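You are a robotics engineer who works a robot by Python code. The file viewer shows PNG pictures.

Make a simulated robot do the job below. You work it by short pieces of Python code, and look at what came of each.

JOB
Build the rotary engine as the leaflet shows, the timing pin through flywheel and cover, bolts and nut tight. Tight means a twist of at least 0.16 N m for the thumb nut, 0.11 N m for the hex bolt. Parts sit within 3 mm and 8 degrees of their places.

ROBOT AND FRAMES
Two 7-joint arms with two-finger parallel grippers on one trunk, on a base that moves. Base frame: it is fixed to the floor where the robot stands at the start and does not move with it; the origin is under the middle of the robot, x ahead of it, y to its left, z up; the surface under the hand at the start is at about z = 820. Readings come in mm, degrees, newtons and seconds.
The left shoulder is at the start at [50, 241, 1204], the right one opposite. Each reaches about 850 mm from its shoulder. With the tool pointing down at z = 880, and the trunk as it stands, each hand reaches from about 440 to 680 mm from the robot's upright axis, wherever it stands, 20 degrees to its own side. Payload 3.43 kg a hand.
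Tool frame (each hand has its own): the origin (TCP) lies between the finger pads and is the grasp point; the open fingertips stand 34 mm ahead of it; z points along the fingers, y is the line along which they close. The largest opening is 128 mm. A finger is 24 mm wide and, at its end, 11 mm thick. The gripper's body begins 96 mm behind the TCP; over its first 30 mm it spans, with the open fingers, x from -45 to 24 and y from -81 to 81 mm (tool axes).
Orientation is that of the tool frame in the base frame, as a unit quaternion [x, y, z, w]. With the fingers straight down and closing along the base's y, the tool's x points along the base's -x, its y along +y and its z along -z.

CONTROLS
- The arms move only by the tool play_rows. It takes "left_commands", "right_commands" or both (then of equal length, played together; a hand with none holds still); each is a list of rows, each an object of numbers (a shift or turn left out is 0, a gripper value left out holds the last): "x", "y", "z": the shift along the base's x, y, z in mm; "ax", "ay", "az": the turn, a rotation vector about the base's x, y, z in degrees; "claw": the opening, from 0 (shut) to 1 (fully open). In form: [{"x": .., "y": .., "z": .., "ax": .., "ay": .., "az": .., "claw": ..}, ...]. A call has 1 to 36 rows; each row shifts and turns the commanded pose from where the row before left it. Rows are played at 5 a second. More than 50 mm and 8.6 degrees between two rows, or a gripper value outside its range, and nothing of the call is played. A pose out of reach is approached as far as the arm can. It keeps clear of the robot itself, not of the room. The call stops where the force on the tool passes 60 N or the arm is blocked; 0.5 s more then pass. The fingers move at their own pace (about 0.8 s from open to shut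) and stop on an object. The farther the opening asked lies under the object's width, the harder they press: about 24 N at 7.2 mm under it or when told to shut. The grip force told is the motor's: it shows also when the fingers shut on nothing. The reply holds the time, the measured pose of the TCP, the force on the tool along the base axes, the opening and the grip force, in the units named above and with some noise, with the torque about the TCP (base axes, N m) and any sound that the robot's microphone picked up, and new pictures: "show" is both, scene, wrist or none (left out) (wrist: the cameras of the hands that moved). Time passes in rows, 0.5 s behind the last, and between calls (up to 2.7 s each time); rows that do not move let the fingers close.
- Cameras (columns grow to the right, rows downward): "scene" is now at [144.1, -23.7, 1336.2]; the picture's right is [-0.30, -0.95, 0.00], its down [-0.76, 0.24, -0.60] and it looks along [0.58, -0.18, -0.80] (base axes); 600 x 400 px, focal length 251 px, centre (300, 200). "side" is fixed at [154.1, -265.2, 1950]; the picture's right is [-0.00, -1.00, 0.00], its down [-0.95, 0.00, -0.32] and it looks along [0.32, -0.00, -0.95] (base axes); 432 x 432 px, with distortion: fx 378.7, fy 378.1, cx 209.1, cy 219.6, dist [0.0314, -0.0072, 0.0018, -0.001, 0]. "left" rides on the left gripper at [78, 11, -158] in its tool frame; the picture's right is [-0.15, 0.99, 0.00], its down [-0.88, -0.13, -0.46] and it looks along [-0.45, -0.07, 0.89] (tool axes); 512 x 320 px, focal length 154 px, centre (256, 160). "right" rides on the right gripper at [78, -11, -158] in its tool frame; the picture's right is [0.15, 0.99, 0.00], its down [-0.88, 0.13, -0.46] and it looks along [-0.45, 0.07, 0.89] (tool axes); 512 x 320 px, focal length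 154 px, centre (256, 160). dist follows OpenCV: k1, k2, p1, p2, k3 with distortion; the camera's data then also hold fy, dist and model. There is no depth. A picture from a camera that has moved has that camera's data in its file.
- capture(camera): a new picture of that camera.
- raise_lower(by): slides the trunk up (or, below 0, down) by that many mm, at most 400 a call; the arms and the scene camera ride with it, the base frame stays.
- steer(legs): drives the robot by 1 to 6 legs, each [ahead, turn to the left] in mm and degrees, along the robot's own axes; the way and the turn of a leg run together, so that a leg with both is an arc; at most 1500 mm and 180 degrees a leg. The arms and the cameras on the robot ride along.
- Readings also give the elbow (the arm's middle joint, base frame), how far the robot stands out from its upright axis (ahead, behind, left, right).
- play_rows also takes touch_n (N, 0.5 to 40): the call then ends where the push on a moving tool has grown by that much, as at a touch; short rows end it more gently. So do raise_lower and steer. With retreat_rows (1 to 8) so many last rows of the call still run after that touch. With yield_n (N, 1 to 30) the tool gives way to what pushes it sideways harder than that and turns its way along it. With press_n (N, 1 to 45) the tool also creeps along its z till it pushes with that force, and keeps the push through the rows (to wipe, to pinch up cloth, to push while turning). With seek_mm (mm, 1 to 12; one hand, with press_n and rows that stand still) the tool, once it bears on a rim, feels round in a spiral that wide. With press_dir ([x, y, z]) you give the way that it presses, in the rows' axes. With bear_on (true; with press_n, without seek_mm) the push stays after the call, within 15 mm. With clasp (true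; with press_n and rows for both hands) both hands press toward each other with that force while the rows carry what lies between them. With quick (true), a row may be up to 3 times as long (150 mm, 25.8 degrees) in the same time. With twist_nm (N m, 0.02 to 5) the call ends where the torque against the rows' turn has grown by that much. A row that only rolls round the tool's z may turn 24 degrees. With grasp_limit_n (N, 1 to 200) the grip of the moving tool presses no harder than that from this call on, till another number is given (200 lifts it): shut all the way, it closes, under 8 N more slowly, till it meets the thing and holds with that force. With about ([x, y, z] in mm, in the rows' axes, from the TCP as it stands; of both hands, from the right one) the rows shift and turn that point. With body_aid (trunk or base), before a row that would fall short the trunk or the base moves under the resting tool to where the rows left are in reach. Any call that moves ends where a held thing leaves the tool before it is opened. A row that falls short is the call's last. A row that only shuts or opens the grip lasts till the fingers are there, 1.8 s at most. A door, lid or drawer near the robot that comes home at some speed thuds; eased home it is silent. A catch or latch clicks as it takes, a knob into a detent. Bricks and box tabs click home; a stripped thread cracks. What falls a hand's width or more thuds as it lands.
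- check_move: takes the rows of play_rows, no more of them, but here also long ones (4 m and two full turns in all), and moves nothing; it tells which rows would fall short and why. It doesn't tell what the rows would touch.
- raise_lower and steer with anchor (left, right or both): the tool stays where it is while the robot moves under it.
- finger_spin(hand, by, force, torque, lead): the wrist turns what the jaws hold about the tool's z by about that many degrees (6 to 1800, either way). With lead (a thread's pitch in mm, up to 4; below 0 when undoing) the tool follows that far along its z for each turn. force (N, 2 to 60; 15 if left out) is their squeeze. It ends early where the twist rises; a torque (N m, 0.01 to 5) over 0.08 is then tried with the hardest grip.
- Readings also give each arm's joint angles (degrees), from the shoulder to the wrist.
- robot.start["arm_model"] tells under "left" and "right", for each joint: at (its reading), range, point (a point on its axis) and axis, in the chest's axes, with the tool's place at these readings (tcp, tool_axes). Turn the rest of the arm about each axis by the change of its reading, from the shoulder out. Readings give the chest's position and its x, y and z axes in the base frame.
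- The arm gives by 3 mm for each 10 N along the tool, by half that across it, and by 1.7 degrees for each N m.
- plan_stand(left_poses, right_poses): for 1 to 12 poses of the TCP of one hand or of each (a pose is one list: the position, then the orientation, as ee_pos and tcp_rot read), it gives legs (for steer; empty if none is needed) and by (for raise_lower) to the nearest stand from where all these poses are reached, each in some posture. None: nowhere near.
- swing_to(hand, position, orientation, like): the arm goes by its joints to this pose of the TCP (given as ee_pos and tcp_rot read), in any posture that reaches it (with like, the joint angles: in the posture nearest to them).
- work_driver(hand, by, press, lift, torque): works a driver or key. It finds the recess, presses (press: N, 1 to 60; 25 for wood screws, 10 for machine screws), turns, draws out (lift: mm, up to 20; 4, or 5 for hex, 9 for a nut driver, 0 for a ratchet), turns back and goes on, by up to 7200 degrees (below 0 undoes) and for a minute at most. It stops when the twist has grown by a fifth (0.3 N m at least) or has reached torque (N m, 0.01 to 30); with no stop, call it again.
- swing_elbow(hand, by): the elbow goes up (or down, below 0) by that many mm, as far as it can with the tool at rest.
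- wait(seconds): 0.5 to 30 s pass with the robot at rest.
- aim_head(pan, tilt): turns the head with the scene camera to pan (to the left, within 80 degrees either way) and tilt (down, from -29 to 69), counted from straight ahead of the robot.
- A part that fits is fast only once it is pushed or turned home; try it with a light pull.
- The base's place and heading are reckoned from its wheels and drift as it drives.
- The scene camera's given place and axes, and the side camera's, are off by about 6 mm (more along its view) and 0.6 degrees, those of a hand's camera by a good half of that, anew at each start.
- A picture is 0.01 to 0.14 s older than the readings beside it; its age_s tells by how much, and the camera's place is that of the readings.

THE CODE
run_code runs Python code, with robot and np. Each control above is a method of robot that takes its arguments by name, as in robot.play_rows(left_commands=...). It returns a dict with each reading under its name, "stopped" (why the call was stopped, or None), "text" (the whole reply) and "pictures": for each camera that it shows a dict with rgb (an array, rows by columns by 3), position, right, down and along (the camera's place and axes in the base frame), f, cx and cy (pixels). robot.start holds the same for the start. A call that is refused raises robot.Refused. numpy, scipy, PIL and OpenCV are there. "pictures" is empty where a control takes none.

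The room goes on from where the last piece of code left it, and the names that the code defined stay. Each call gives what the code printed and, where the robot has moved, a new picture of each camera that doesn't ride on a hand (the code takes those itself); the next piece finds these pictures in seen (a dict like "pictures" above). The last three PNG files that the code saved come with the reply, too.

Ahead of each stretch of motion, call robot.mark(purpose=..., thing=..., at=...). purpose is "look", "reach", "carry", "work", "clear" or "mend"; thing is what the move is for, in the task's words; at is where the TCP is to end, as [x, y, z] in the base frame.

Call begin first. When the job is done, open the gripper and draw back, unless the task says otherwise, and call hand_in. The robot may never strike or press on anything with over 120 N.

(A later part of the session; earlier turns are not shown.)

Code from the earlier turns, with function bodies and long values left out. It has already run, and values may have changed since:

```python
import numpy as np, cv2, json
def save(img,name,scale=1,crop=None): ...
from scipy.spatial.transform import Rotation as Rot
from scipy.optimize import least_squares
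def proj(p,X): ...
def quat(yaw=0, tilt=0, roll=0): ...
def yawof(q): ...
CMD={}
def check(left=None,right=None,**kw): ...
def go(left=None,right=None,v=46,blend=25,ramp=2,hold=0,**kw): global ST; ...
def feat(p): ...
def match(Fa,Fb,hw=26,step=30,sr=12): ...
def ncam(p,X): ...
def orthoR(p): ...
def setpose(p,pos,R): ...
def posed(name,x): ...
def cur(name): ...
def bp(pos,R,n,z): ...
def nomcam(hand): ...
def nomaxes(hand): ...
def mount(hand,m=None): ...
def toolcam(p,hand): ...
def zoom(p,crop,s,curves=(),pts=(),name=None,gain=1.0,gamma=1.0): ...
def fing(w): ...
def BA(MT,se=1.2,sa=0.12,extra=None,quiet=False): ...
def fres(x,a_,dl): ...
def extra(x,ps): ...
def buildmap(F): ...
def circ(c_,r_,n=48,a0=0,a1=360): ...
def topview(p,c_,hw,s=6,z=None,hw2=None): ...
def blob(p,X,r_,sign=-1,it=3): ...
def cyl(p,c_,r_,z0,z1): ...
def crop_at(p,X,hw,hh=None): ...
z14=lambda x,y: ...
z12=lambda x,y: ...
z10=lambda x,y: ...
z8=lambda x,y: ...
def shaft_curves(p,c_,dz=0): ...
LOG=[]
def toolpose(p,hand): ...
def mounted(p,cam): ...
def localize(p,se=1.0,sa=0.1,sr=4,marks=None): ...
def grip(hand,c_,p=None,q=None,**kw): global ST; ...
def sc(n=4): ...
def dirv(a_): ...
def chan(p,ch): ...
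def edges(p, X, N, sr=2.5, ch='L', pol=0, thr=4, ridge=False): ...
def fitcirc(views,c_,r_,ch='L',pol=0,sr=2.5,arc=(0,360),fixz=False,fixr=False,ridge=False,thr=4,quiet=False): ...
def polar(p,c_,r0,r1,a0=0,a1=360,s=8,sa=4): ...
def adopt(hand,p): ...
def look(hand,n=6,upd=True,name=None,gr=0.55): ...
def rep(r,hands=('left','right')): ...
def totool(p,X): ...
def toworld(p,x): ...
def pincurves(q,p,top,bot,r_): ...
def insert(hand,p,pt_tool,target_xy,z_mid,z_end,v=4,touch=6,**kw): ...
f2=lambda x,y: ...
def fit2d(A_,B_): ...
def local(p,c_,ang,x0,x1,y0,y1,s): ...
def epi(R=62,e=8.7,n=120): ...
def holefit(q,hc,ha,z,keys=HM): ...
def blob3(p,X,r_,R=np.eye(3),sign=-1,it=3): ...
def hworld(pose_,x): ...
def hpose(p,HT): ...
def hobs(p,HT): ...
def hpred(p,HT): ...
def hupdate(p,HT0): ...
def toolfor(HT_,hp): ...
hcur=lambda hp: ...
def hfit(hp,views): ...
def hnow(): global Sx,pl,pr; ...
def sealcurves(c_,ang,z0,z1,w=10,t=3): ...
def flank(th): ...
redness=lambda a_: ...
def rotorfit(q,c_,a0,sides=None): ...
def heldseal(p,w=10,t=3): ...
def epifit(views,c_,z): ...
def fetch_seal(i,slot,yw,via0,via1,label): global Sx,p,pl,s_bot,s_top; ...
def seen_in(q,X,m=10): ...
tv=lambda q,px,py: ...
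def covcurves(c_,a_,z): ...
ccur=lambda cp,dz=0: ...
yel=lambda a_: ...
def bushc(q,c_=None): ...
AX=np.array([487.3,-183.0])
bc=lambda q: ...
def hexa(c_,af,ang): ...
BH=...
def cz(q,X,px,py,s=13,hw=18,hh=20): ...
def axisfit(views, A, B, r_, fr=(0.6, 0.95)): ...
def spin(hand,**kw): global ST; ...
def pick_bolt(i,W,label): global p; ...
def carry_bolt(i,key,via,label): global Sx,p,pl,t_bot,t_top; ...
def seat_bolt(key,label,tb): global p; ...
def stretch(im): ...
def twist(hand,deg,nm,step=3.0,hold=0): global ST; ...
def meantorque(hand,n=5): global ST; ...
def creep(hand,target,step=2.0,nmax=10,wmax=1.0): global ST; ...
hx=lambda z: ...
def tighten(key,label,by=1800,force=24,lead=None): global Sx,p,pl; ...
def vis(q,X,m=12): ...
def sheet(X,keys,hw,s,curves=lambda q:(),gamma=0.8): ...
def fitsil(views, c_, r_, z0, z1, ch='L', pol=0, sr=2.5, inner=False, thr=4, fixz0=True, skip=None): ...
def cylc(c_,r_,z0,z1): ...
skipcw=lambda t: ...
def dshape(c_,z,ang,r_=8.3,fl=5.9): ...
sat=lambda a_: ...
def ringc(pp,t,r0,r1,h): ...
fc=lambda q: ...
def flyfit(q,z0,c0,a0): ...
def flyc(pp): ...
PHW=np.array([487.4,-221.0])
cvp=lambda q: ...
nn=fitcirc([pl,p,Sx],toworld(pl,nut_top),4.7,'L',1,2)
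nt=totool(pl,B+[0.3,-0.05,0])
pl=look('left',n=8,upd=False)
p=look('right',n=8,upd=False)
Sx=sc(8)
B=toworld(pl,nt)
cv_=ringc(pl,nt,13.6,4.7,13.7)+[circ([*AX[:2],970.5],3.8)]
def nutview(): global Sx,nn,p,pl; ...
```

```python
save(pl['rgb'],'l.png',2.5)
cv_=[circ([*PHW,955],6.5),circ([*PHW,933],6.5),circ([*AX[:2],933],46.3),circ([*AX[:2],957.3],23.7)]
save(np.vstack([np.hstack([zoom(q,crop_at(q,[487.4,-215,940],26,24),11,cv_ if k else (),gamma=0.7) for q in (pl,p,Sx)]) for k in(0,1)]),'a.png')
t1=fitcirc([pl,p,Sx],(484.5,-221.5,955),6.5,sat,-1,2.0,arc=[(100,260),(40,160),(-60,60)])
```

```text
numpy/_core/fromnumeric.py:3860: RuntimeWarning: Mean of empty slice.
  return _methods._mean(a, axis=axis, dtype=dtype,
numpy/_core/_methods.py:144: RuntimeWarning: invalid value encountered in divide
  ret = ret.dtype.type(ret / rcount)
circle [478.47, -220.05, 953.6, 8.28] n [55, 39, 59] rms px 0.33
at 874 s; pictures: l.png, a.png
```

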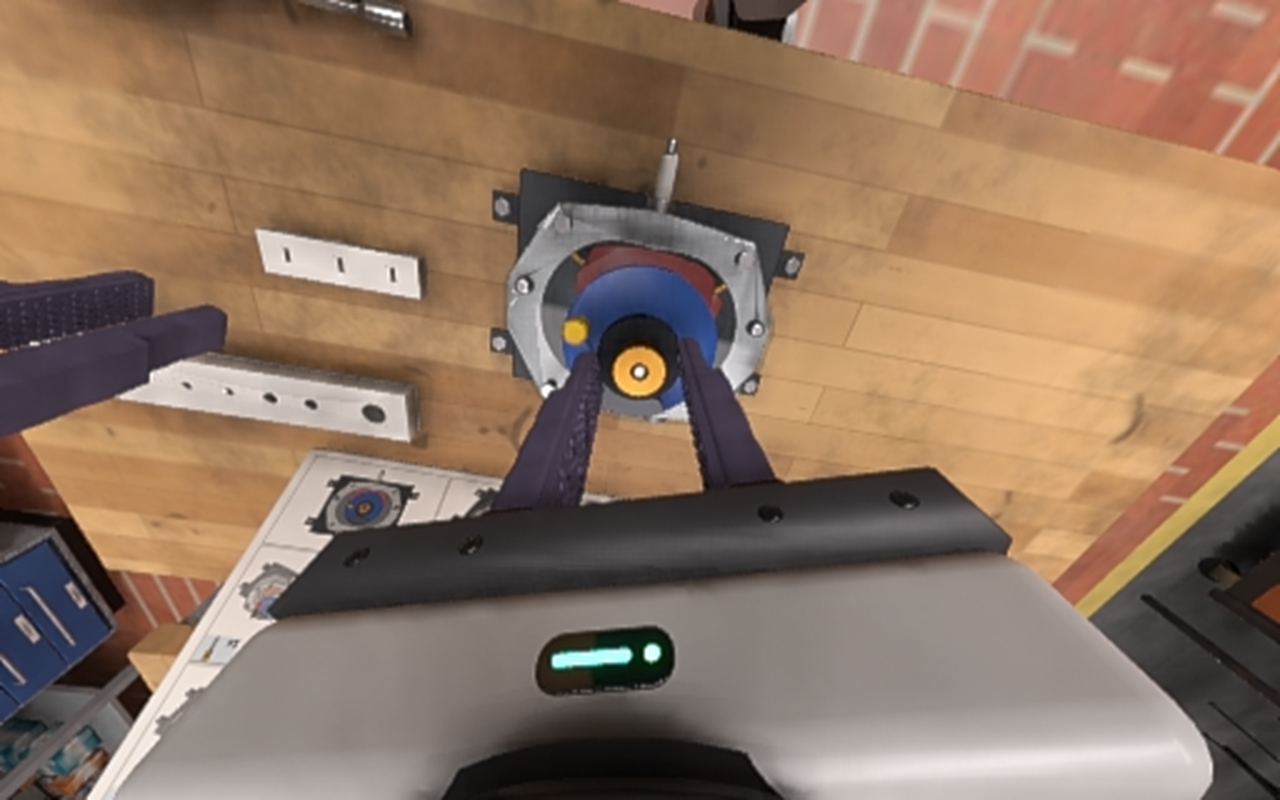

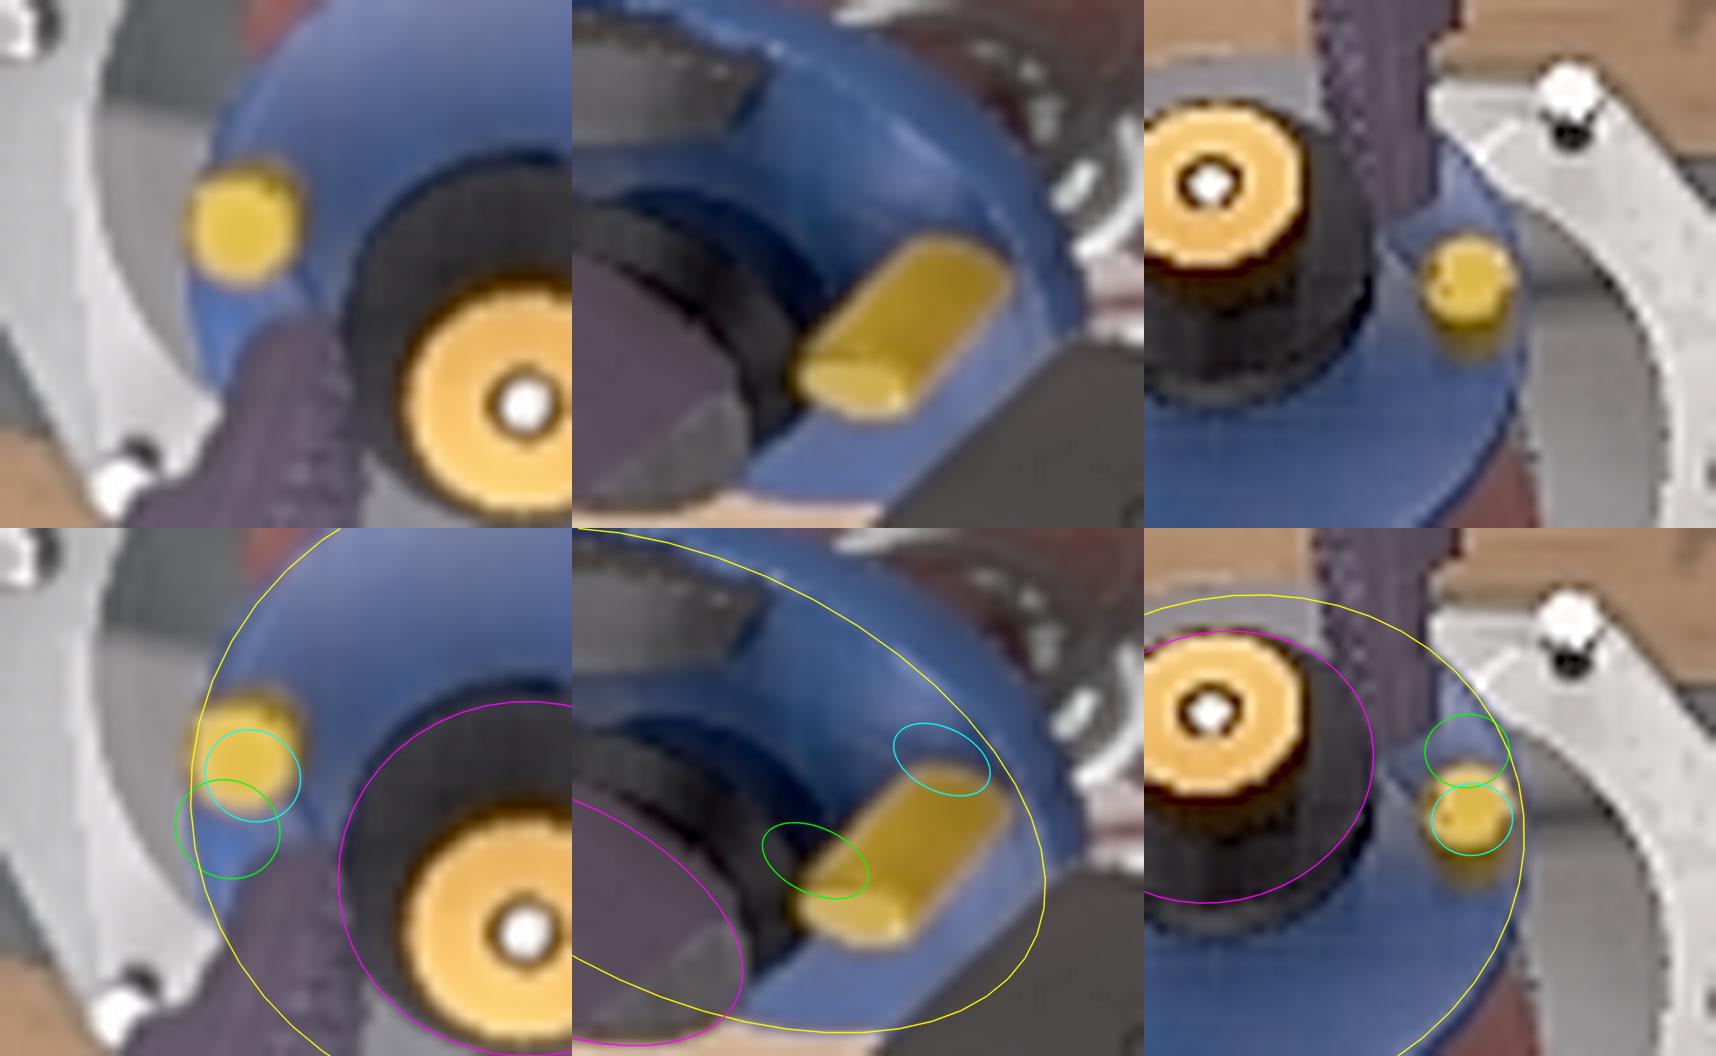

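```python
iN=[i for i,L in enumerate(LOG) if L['hand']=='left' and abs(L['p']['T'][2]-860.05)<0.1][-1]
pPre=LOG[iN+1]['p']; print(LOG[iN+1]['hand'],pPre['T'])
def pinfit(views,top,bot,r_=6.9,ch='B',pol=1):
    # tilted cylinder: fit top and bottom centres from the outline
    from scipy.spatial import ConvexHull
    def outline(q,v):
        a_=v[:3]; b_=v[3:6]; u=(a_-b_)/np.linalg.norm(a_-b_); e1=np.cross(u,[0,1,0]); e1/=np.linalg.norm(e1); e2=np.cross(u,e1)
        t=np.linspace(0,2*np.pi,72,endpoint=False); C_=v[6]*(np.outer(np.cos(t),e1)+np.outer(np.sin(t),e2))
        return proj(q,np.vstack([a_+C_,b_+C_]))
    E=[]
    for q in views:
        a_=q['rgb'].astype(np.float32); Y=(a_[...,0]+a_[...,1])/2-a_[...,2]; Y=Y/(a_.mean(2)+20)
        u=proj(q,(np.array(top)+bot)/2)[0]; x0,y0=int(u[0])-16,int(u[1])-16; s=8
        Z=cv2.resize(Y[y0:y0+32,x0:x0+32],None,fx=s,fy=s,interpolation=cv2.INTER_CUBIC)
        m=(Z>0.3).astype(np.uint8); n,lab=cv2.connectedComponents(m); m=(lab==lab[128,128]).astype(np.uint8)
        c=max(cv2.findContours(m,cv2.RETR_EXTERNAL,cv2.CHAIN_APPROX_NONE)[0],key=len)[::4,0,:]; E.append((c+0.5)/s+[x0,y0])
    def f(v):
        out=[]
        for q,e in zip(views,E):
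            H=ConvexHull(outline(q,v)).equations; out.append((e@H[:,:2].T+H[:,2]).max(1))
        return np.r_[np.concatenate(out),5*(np.linalg.norm(v[:3]-v[3:6])-22.1)]
    v=least_squares(f,np.r_[top,bot,r_],loss='soft_l1',f_scale=0.2).x
    u=v[:3]-v[3:6]; print('pin top',v[:3].round(2).tolist(),'bottom',v[3:6].round(2).tolist(),'r %.2f'%v[6],'tilt xy',np.degrees(u[:2]/u[2]).round(1).tolist(),'angle %.2f'%(np.degrees(np.arctan2(v[4]-AX[1],v[3]-AX[0]))+90),'rms %.2f'%np.sqrt(np.mean(f(v)**2)))
    return v
v=pinfit([pl,p,Sx],(478.5,-220.5,955),(481.5,-220.6,933))
zc=939.5
save(np.hstack([topview(q,[AX[0]+10,AX[1],zc],45,7,hw2=50) for q in (pPre,p)]),'a.png')
```

```text
right [ 510.7 -441.   975.3]
pin top [477.56, -220.32, 955.64] bottom [482.36, -221.0, 934.6] r 6.68 tilt xy [-13.1, 1.8] angle -7.40 rms 0.53
at 874 s; pictures: a.png
```

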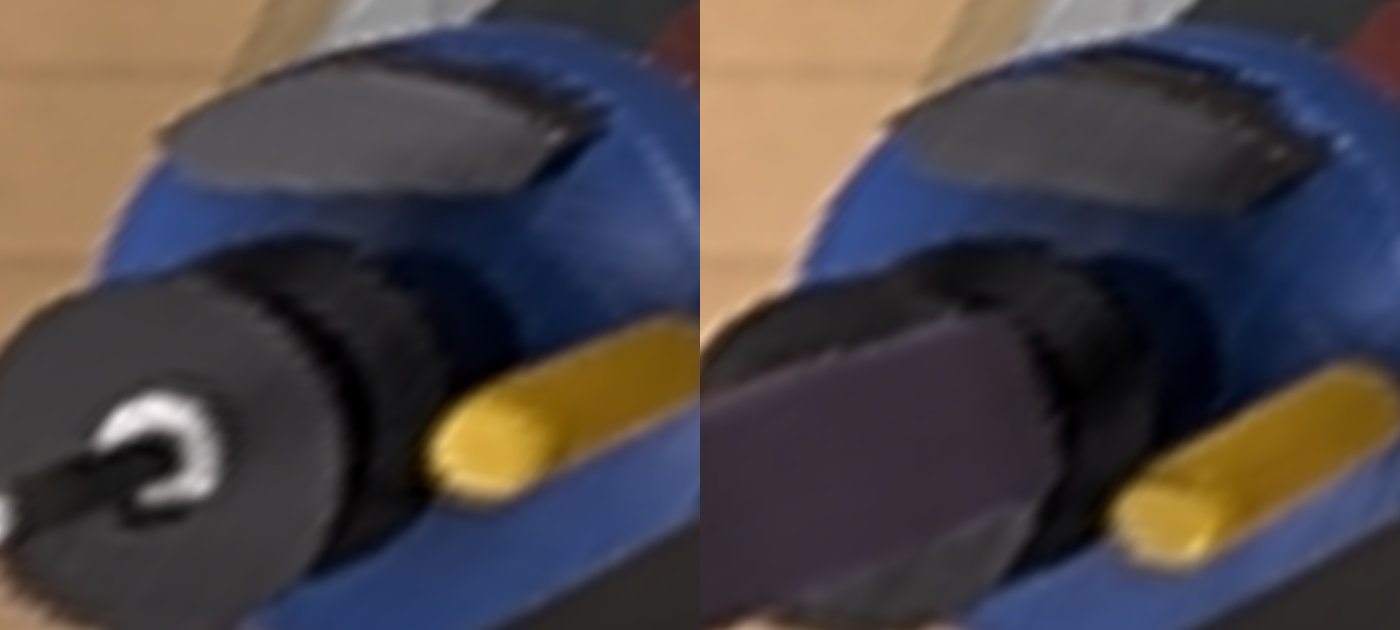

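```python
def cwang(q,a0,zc=939.5,d0=28.0,half=14):
    for it in range(3):
        n_=np.array([np.cos(np.radians(a0)),np.sin(np.radians(a0)),0]); t_=np.array([-n_[1],n_[0],0]); s=np.linspace(-half,half,40)
        X=np.r_[AX[:2],zc]+d0*n_+s[:,None]*t_
        o,st=edges(q,X,np.tile(n_,(40,1)),2.5,'RB',1,2,False); ok=st>0
        k=np.polyfit(s[ok],o[ok],1); a0-=np.degrees(np.arctan(k[0])); d0+=k[1]
    print('counterweight angle %.2f dist %.2f n %d'%(a0,d0,ok.sum())); return a0
a_pre=cwang(pPre,0); a_now=cwang(p,-6)
adopt('left',pl); CMD['left']['c']=0.327
YL=yawof(pl['TR'])
WL=[([*AX[:2],997],quat(YL),0.84),([*AX[:2],961.5],None,0.84)]
check(left=WL,v=20,ramp=1)
```

```text
counterweight angle -1.93 dist 27.61 n 40
counterweight angle -8.39 dist 27.14 n 40
rows 2
every row is in reach
at 874 s; pictures: scene, side
```

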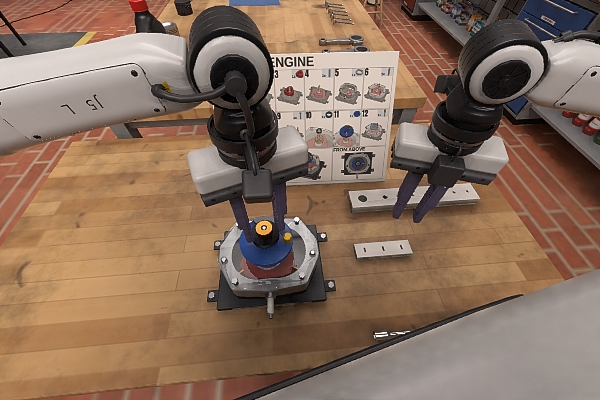

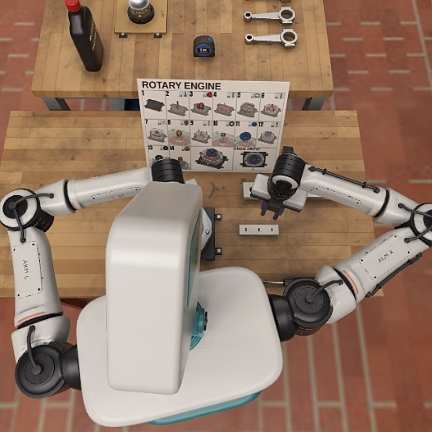

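```python
robot.mark(purpose='mend',thing='flywheel (turn it back so the timing pin stands straight)',at=[*AX[:2],961])
r=grip('left',0.84)
r=go(left=[([*AX[:2],961.3],quat(YL),None)],v=18,ramp=1,hold=1)
pl=look('left',n=8,name='l.png')
```

```text
t 875.6 stopped: None
  left [487.8, -185.3, 996.2] yaw 18.9 lean [-0.6  0.2] F [-0.1, 0.2, -0.3] T [-0.02, 0.0, -0.02] w 107.2 g 0.0 q [90, 8, -85, 100, -88, 95, -81]
t 876.4 stopped: None
  left [486.9, -185.2, 960.4] yaw 18.9 lean [-0.1  0.3] F [0.1, -0.1, -0.8] T [0.0, 0.03, 0.0] w 107.2 g 0.1 q [87, 8, -88, 101, -93, 92, -81]
look left TCP [487.06, -183.47, 961.5] yaw 18.89 lean [-0.19, 0.26] | vs cmd [-0.24, -0.47, 0.2] e [0.5, 0.2, 0.2] sd [0.08, 0.08, 0.06] 399
at 876 s; pictures: scene, side, l.png
```

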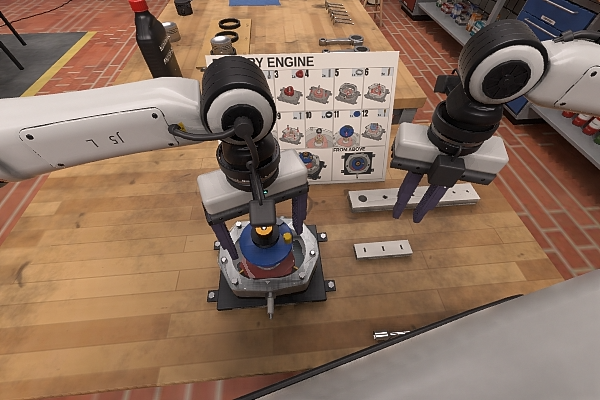

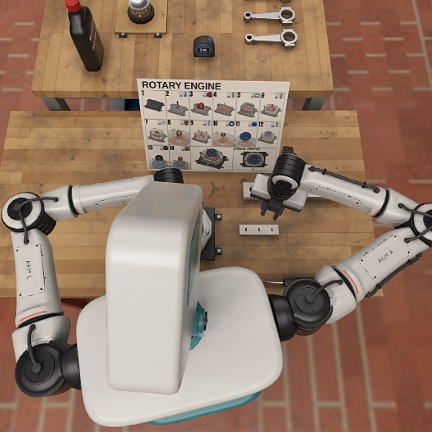

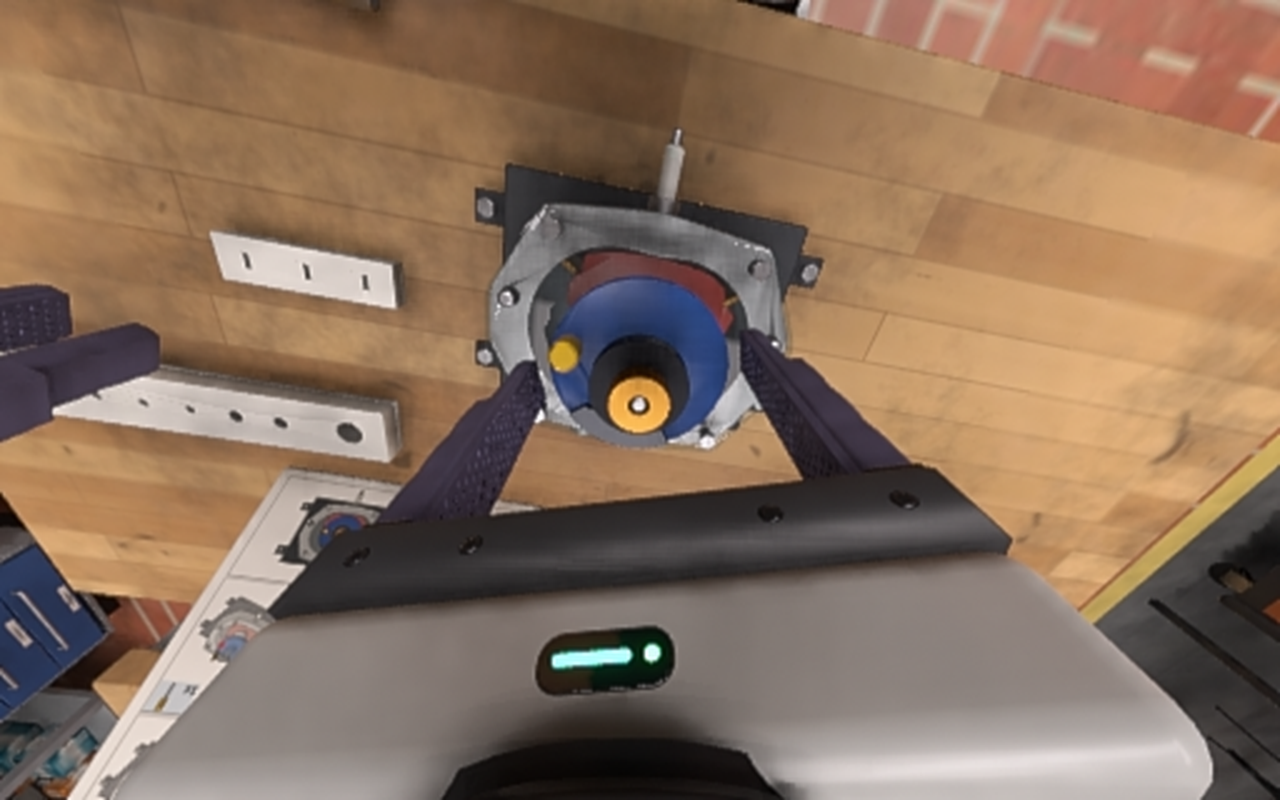

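```python
r=grip('left',0)
r=robot.play_rows(left_commands=[{'az':1.625}]*4+[{'x':0}],twist_nm=0.35); ST=r; rep(r,['left'])
CMD['left']['R']=Rot.from_euler('z',6.5,degrees=True)*CMD['left']['R']
pl=look('left',n=8,upd=False); p=look('right',n=8,upd=False); Sx=sc(8)
cv_=[circ([*PHW,955],6.5),circ([*PHW,933],6.5),circ([*AX[:2],933],46.3),circ([*AX[:2],957.3],23.7)]
save(np.vstack([np.hstack([zoom(q,crop_at(q,[487.4,-215,940],26,24),11,cv_ if k else (),gamma=0.7) for q in (pl,p,Sx)]) for k in(0,1)]),'a.png')
try:
    v=pinfit([pl,Sx],(486.5,-221,955),(487,-221,933)); a_now=cwang(p,-2)
except Exception as e: print(e)
```

```text
t 877.5 stopped: None
  left [487.3, -185.0, 960.2] yaw 18.8 lean [-0.2  0.2] F [1.1, 0.3, 0.3] T [-0.03, 0.0, 0.09] w 93.1 g 23.9 q [87, 8, -88, 101, -93, 92, -81]
t 878.6 stopped: None
  left [486.9, -184.9, 960.2] yaw 25.0 lean [-0.   0.2] F [-1.4, -0.2, 0.3] T [-0.02, -0.02, -0.06] w 93.1 g 24.3 q [87, 8, -88, 101, -93, 92, -74]
look left TCP [487.01, -183.2, 961.26] yaw 24.94 lean [-0.01, 0.21] | vs cmd [-0.04, 0.27, -0.24] e [-0.0, 1.0, 0.4] sd [0.1, 0.09, 0.07] 370
look right TCP [510.63, -441.07, 975.36] yaw 159.82 lean [-0.23, -0.01] | vs cmd [-0.23, 0.26, 0.13] e [0.9, -0.9, 0.3] sd [0.22, 0.11, 0.09] 261
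pin top [486.0, -221.83, 951.67] bottom [489.11, -221.86, 929.79] r 7.19 tilt xy [-8.1, 0.1] angle 2.67 rms 0.32
counterweight angle 0.57 dist 27.62 n 35
at 879 s; pictures: scene, side, a.png
```

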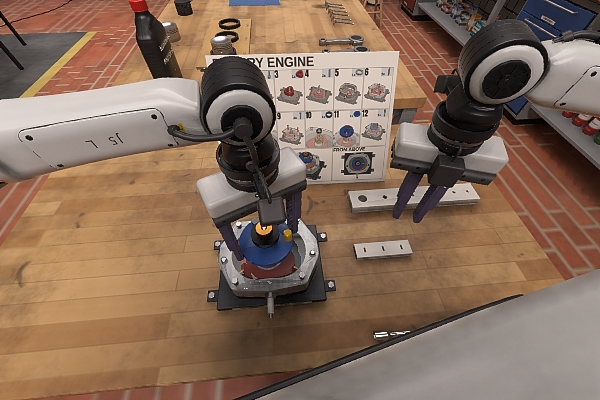

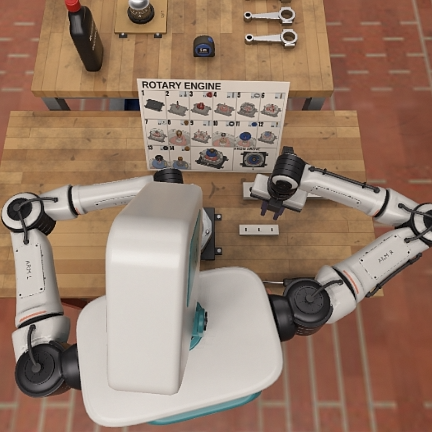

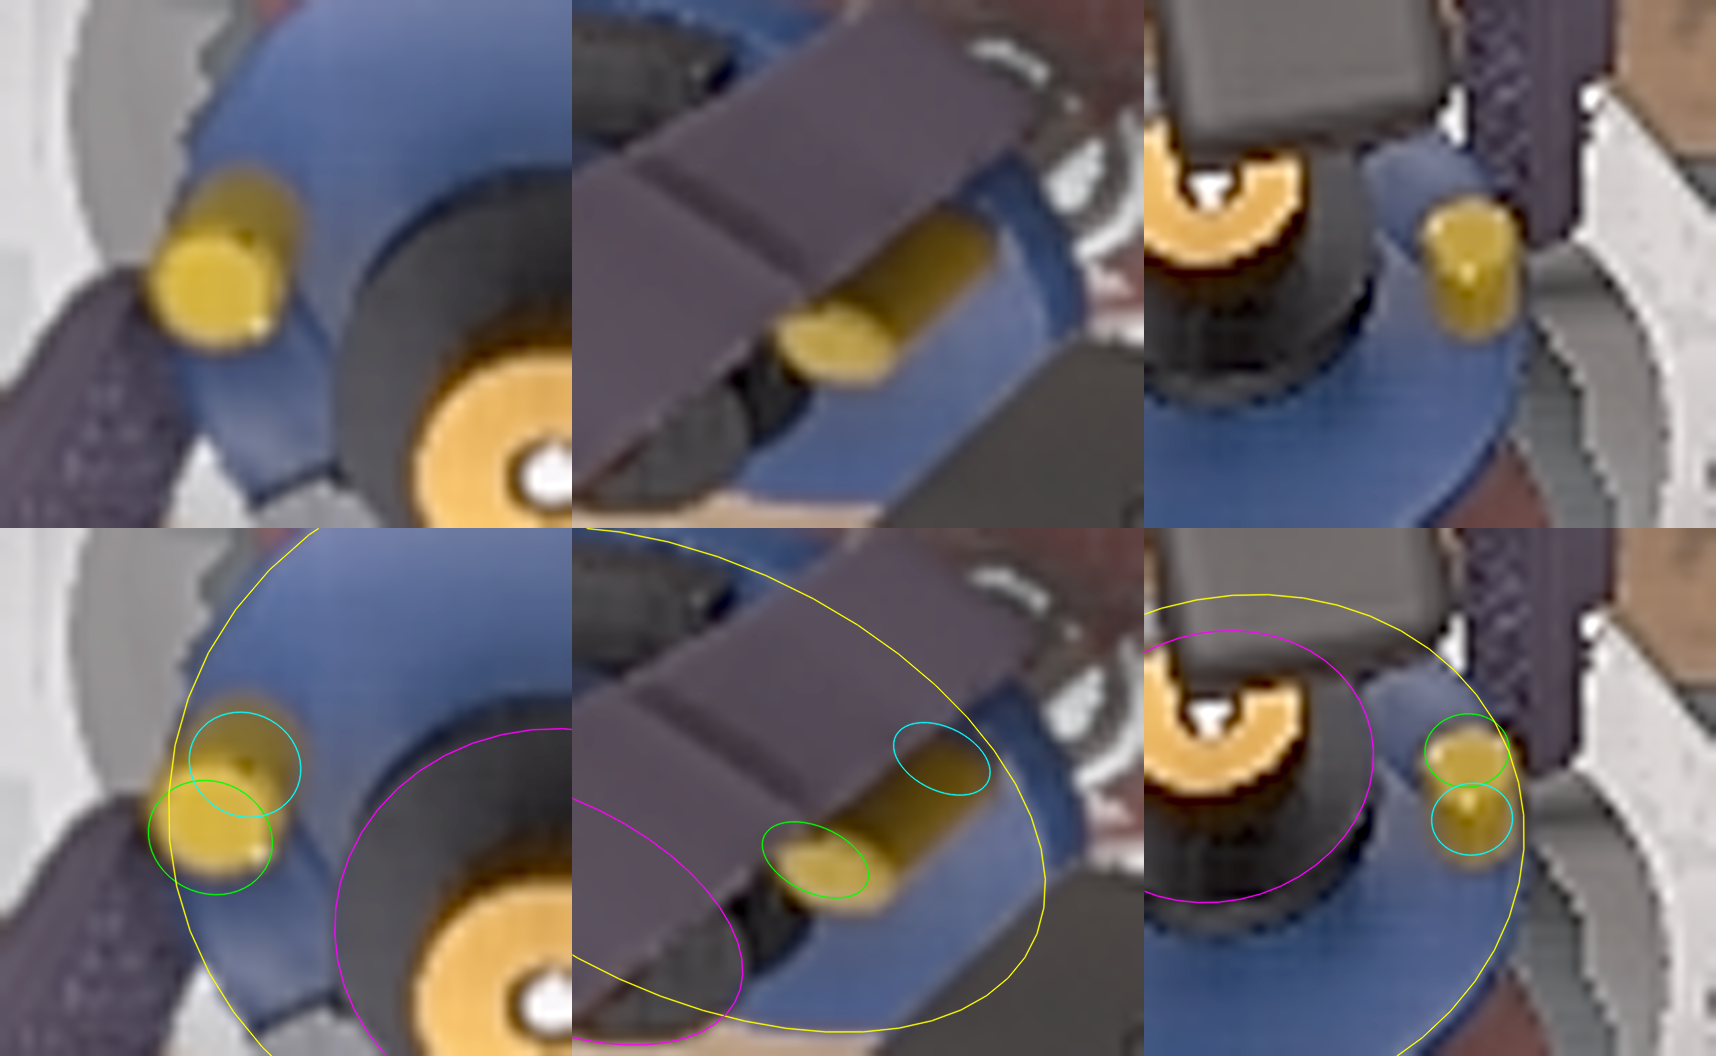

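```python
r=robot.play_rows(left_commands=[{'az':1.35}]*2+[{'x':0}],twist_nm=0.35); ST=r; rep(r,['left'])
CMD['left']['R']=Rot.from_euler('z',2.7,degrees=True)*CMD['left']['R']
pl=look('left',n=8,upd=False); p=look('right',n=8,upd=False); Sx=sc(8)
save(np.vstack([np.hstack([zoom(q,crop_at(q,[487.4,-215,940],26,24),11,cv_ if k else (),gamma=0.7) for q in (pl,p,Sx)]) for k in(0,1)]),'a.png')
```

```text
t 879.3 stopped: None
  left [487.2, -185.0, 960.2] yaw 27.8 lean [-0.2  0.3] F [-0.4, 0.2, -1.3] T [0.03, -0.02, -0.06] w 93.1 g 24.2 q [87, 8, -88, 101, -93, 92, -72]
look left TCP [487.34, -183.17, 961.3] yaw 27.84 lean [-0.19, 0.19] | vs cmd [0.28, 0.3, -0.2] e [-1.1, -0.6, 0.0] sd [0.11, 0.09, 0.08] 354
look right TCP [510.67, -441.1, 975.4] yaw 159.82 lean [-0.24, -0.01] | vs cmd [-0.18, 0.23, 0.17] e [0.9, -1.0, 0.3] sd [0.22, 0.1, 0.09] 258
at 879 s; pictures: scene, side, a.png
```

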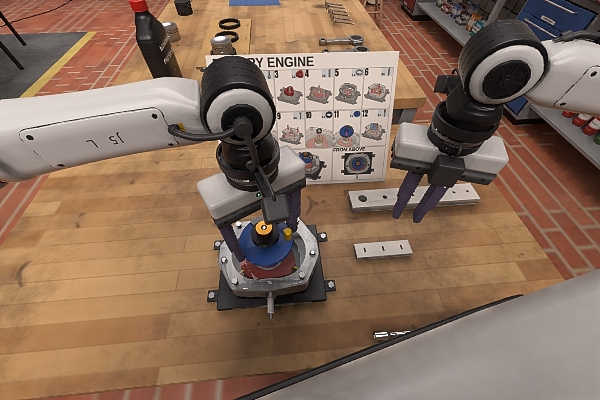

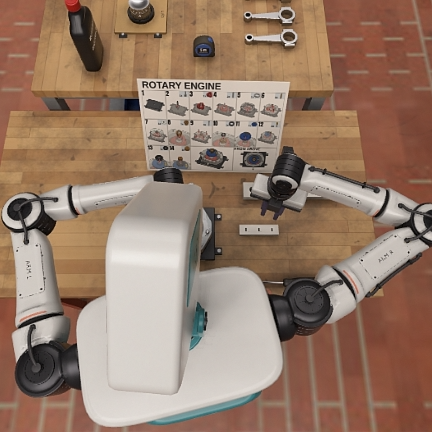

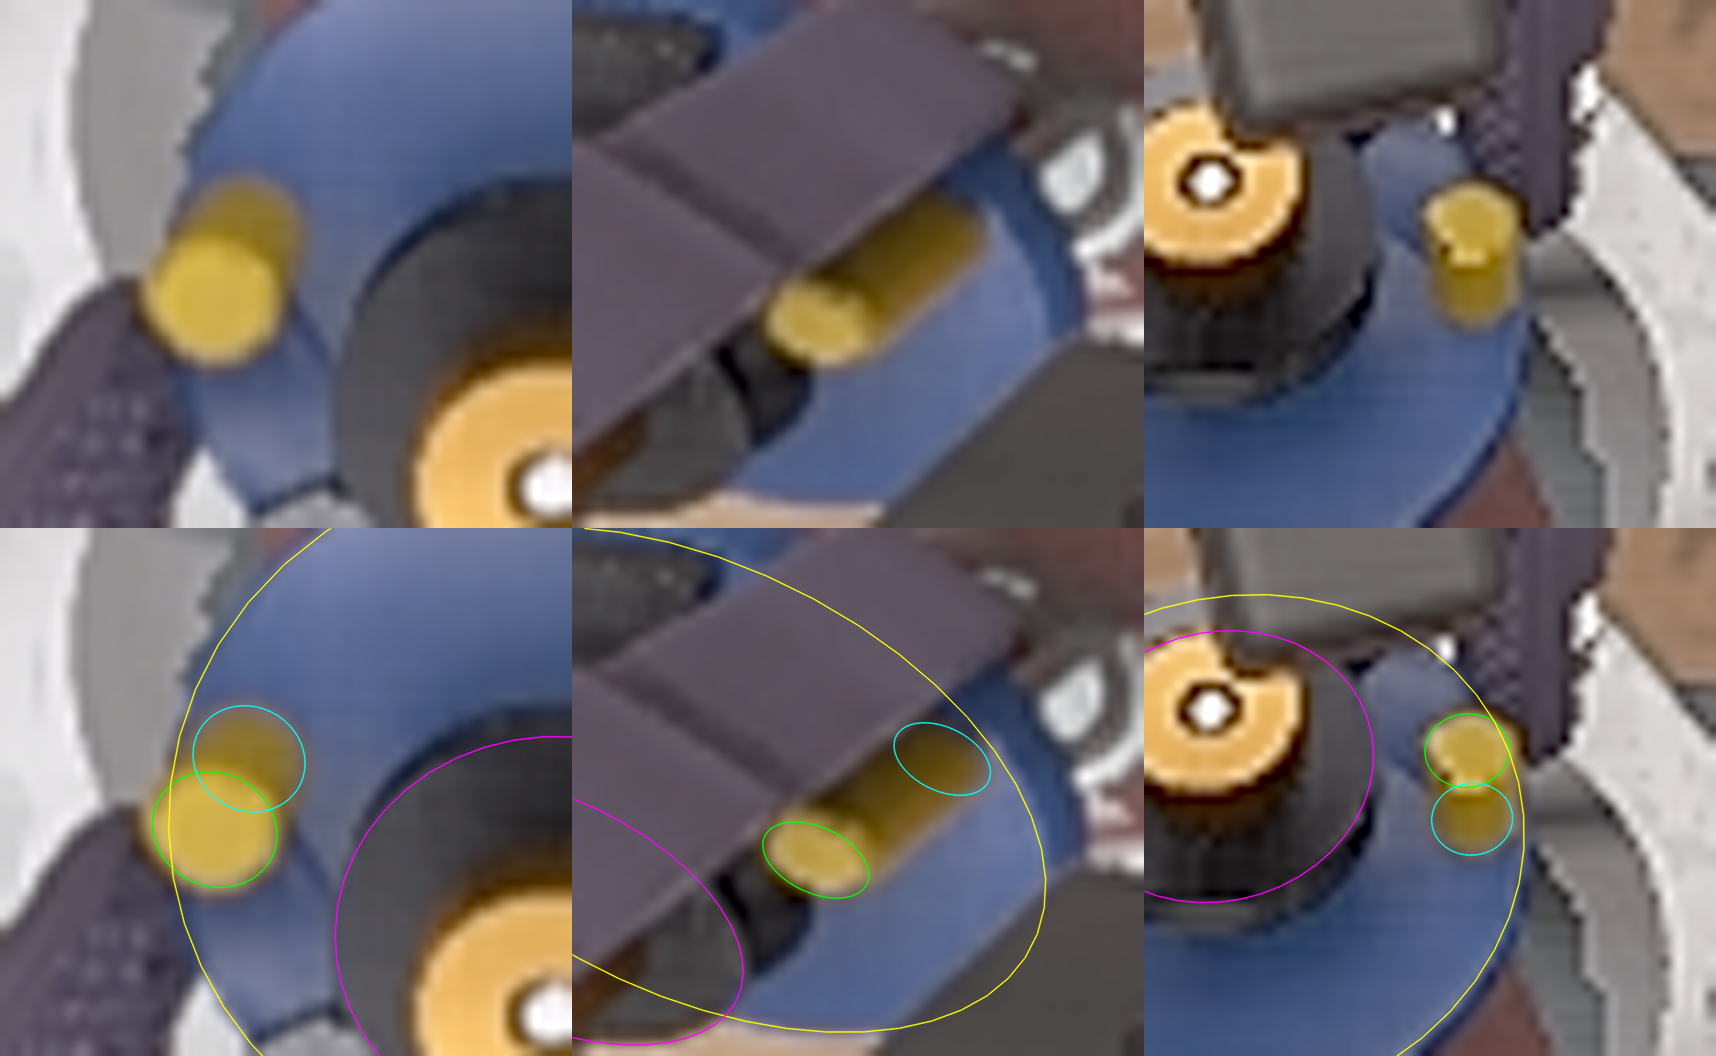

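```python
pE=LOG[106]['p']
ims=[topview(q,[*AX[:2],882.5],75,4,hw2=85) for q in (pE,pl)]
for im in ims:
    for k in range(0,im.shape[0],40): im[k,::4]=(0,255,0)
    for k in range(0,im.shape[1],40): im[::4,k]=(0,255,0)
save(np.hstack(ims),'a.png')
```

```text
at 879 s; pictures: a.png
```

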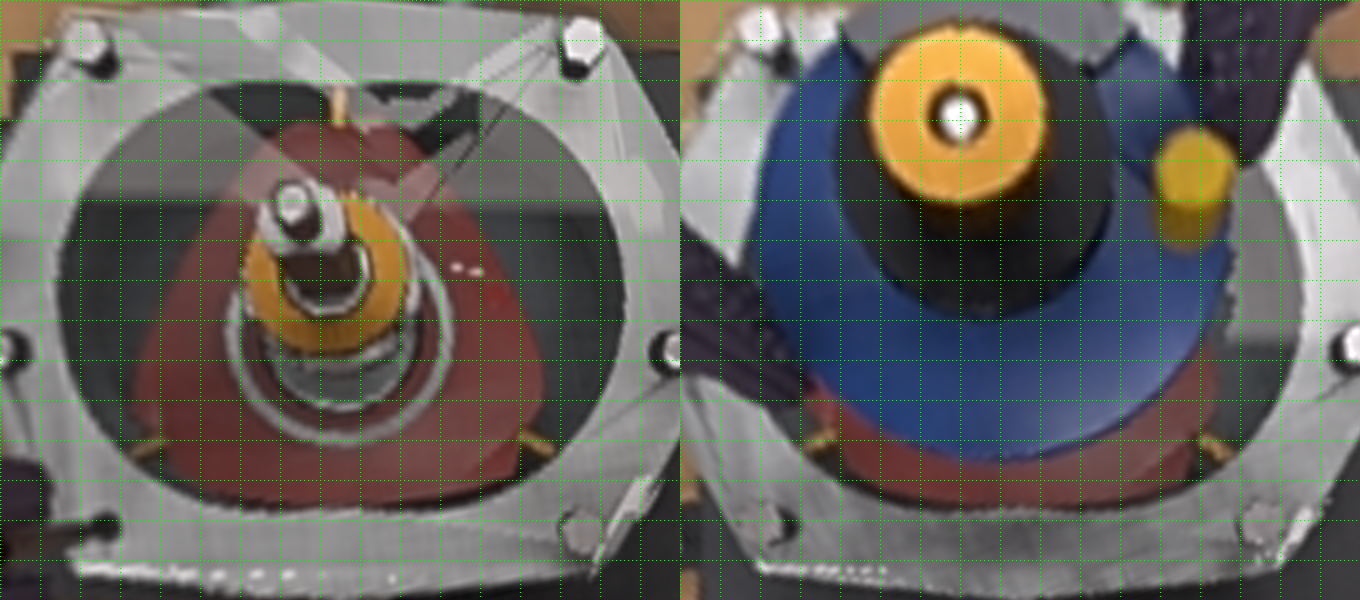

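```python
adopt('left',pl)
robot.mark(purpose='clear',thing='flywheel',at=[490,60,1040])
r=grip('left',0.84)
WL=[([*pl['T'][:2],1040],None,0.84),([490,60,1040],quat(15),0.84)]
r=go(left=WL,v=40,blend=14,ramp=3,hold=2)
pl=look('left',n=10,name='l.png'); p=look('right',n=10,upd=False); Sx=sc(10)
cv_=[circ([*PHW,955],6.5),circ([*PHW,933],6.5),circ([*AX[:2],933],46.3),circ([*AX[:2],957.3],23.7),circ([*AX[:2],971.3],13.6)]+[circ([*BH[k],899.7],5.5) for k in BH]
save(np.vstack([np.hstack([zoom(q,crop_at(q,[*AX[:2],915],56,48),5,cv_ if k else (),gamma=0.8) for q in (pl,p,Sx)]) for k in(0,1)]),'a.png')
nn=fitcirc([pl,p,Sx],(*AX[:2],971.3),4.7,'L',0,1.2)
a_now=cwang(p,0)
zoom(Sx,(205,50,405,325),5,name='b.png');
```

```text
t 880.1 stopped: None
  left [487.3, -185.0, 960.3] yaw 27.9 lean [-0.2  0.3] F [-0.4, 0.8, 1.2] T [0.01, 0.01, -0.01] w 107.4 g 0.0 q [87, 8, -88, 101, -93, 92, -72]
t 883.0 stopped: None
  left [488.8, 59.3, 1040.0] yaw 15.3 lean [ 0.4 -0.3] F [0.9, 0.8, 0.4] T [0.04, 0.02, -0.02] w 107.4 g 0.1 q [90, 48, -76, 112, -85, 102, -113]
look left TCP [488.91, 61.28, 1039.6] yaw 15.15 lean [0.37, -0.37] | vs cmd [-1.09, 1.28, -0.4] e [0.4, 1.7, 0.5] sd [0.15, 0.11, 0.06] 413
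look right TCP [510.6, -441.24, 975.35] yaw 159.80 lean [-0.2, -0.01] | vs cmd [-0.26, 0.09, 0.12] e [0.6, -1.0, 0.4] sd [0.19, 0.1, 0.08] 286
circle [487.75, -183.3, 971.97, 4.92] n [39, 44, 54] rms px 0.22
counterweight angle -0.85 dist 26.96 n 40
at 883 s; pictures: scene, side, l.png, a.png, b.png
```

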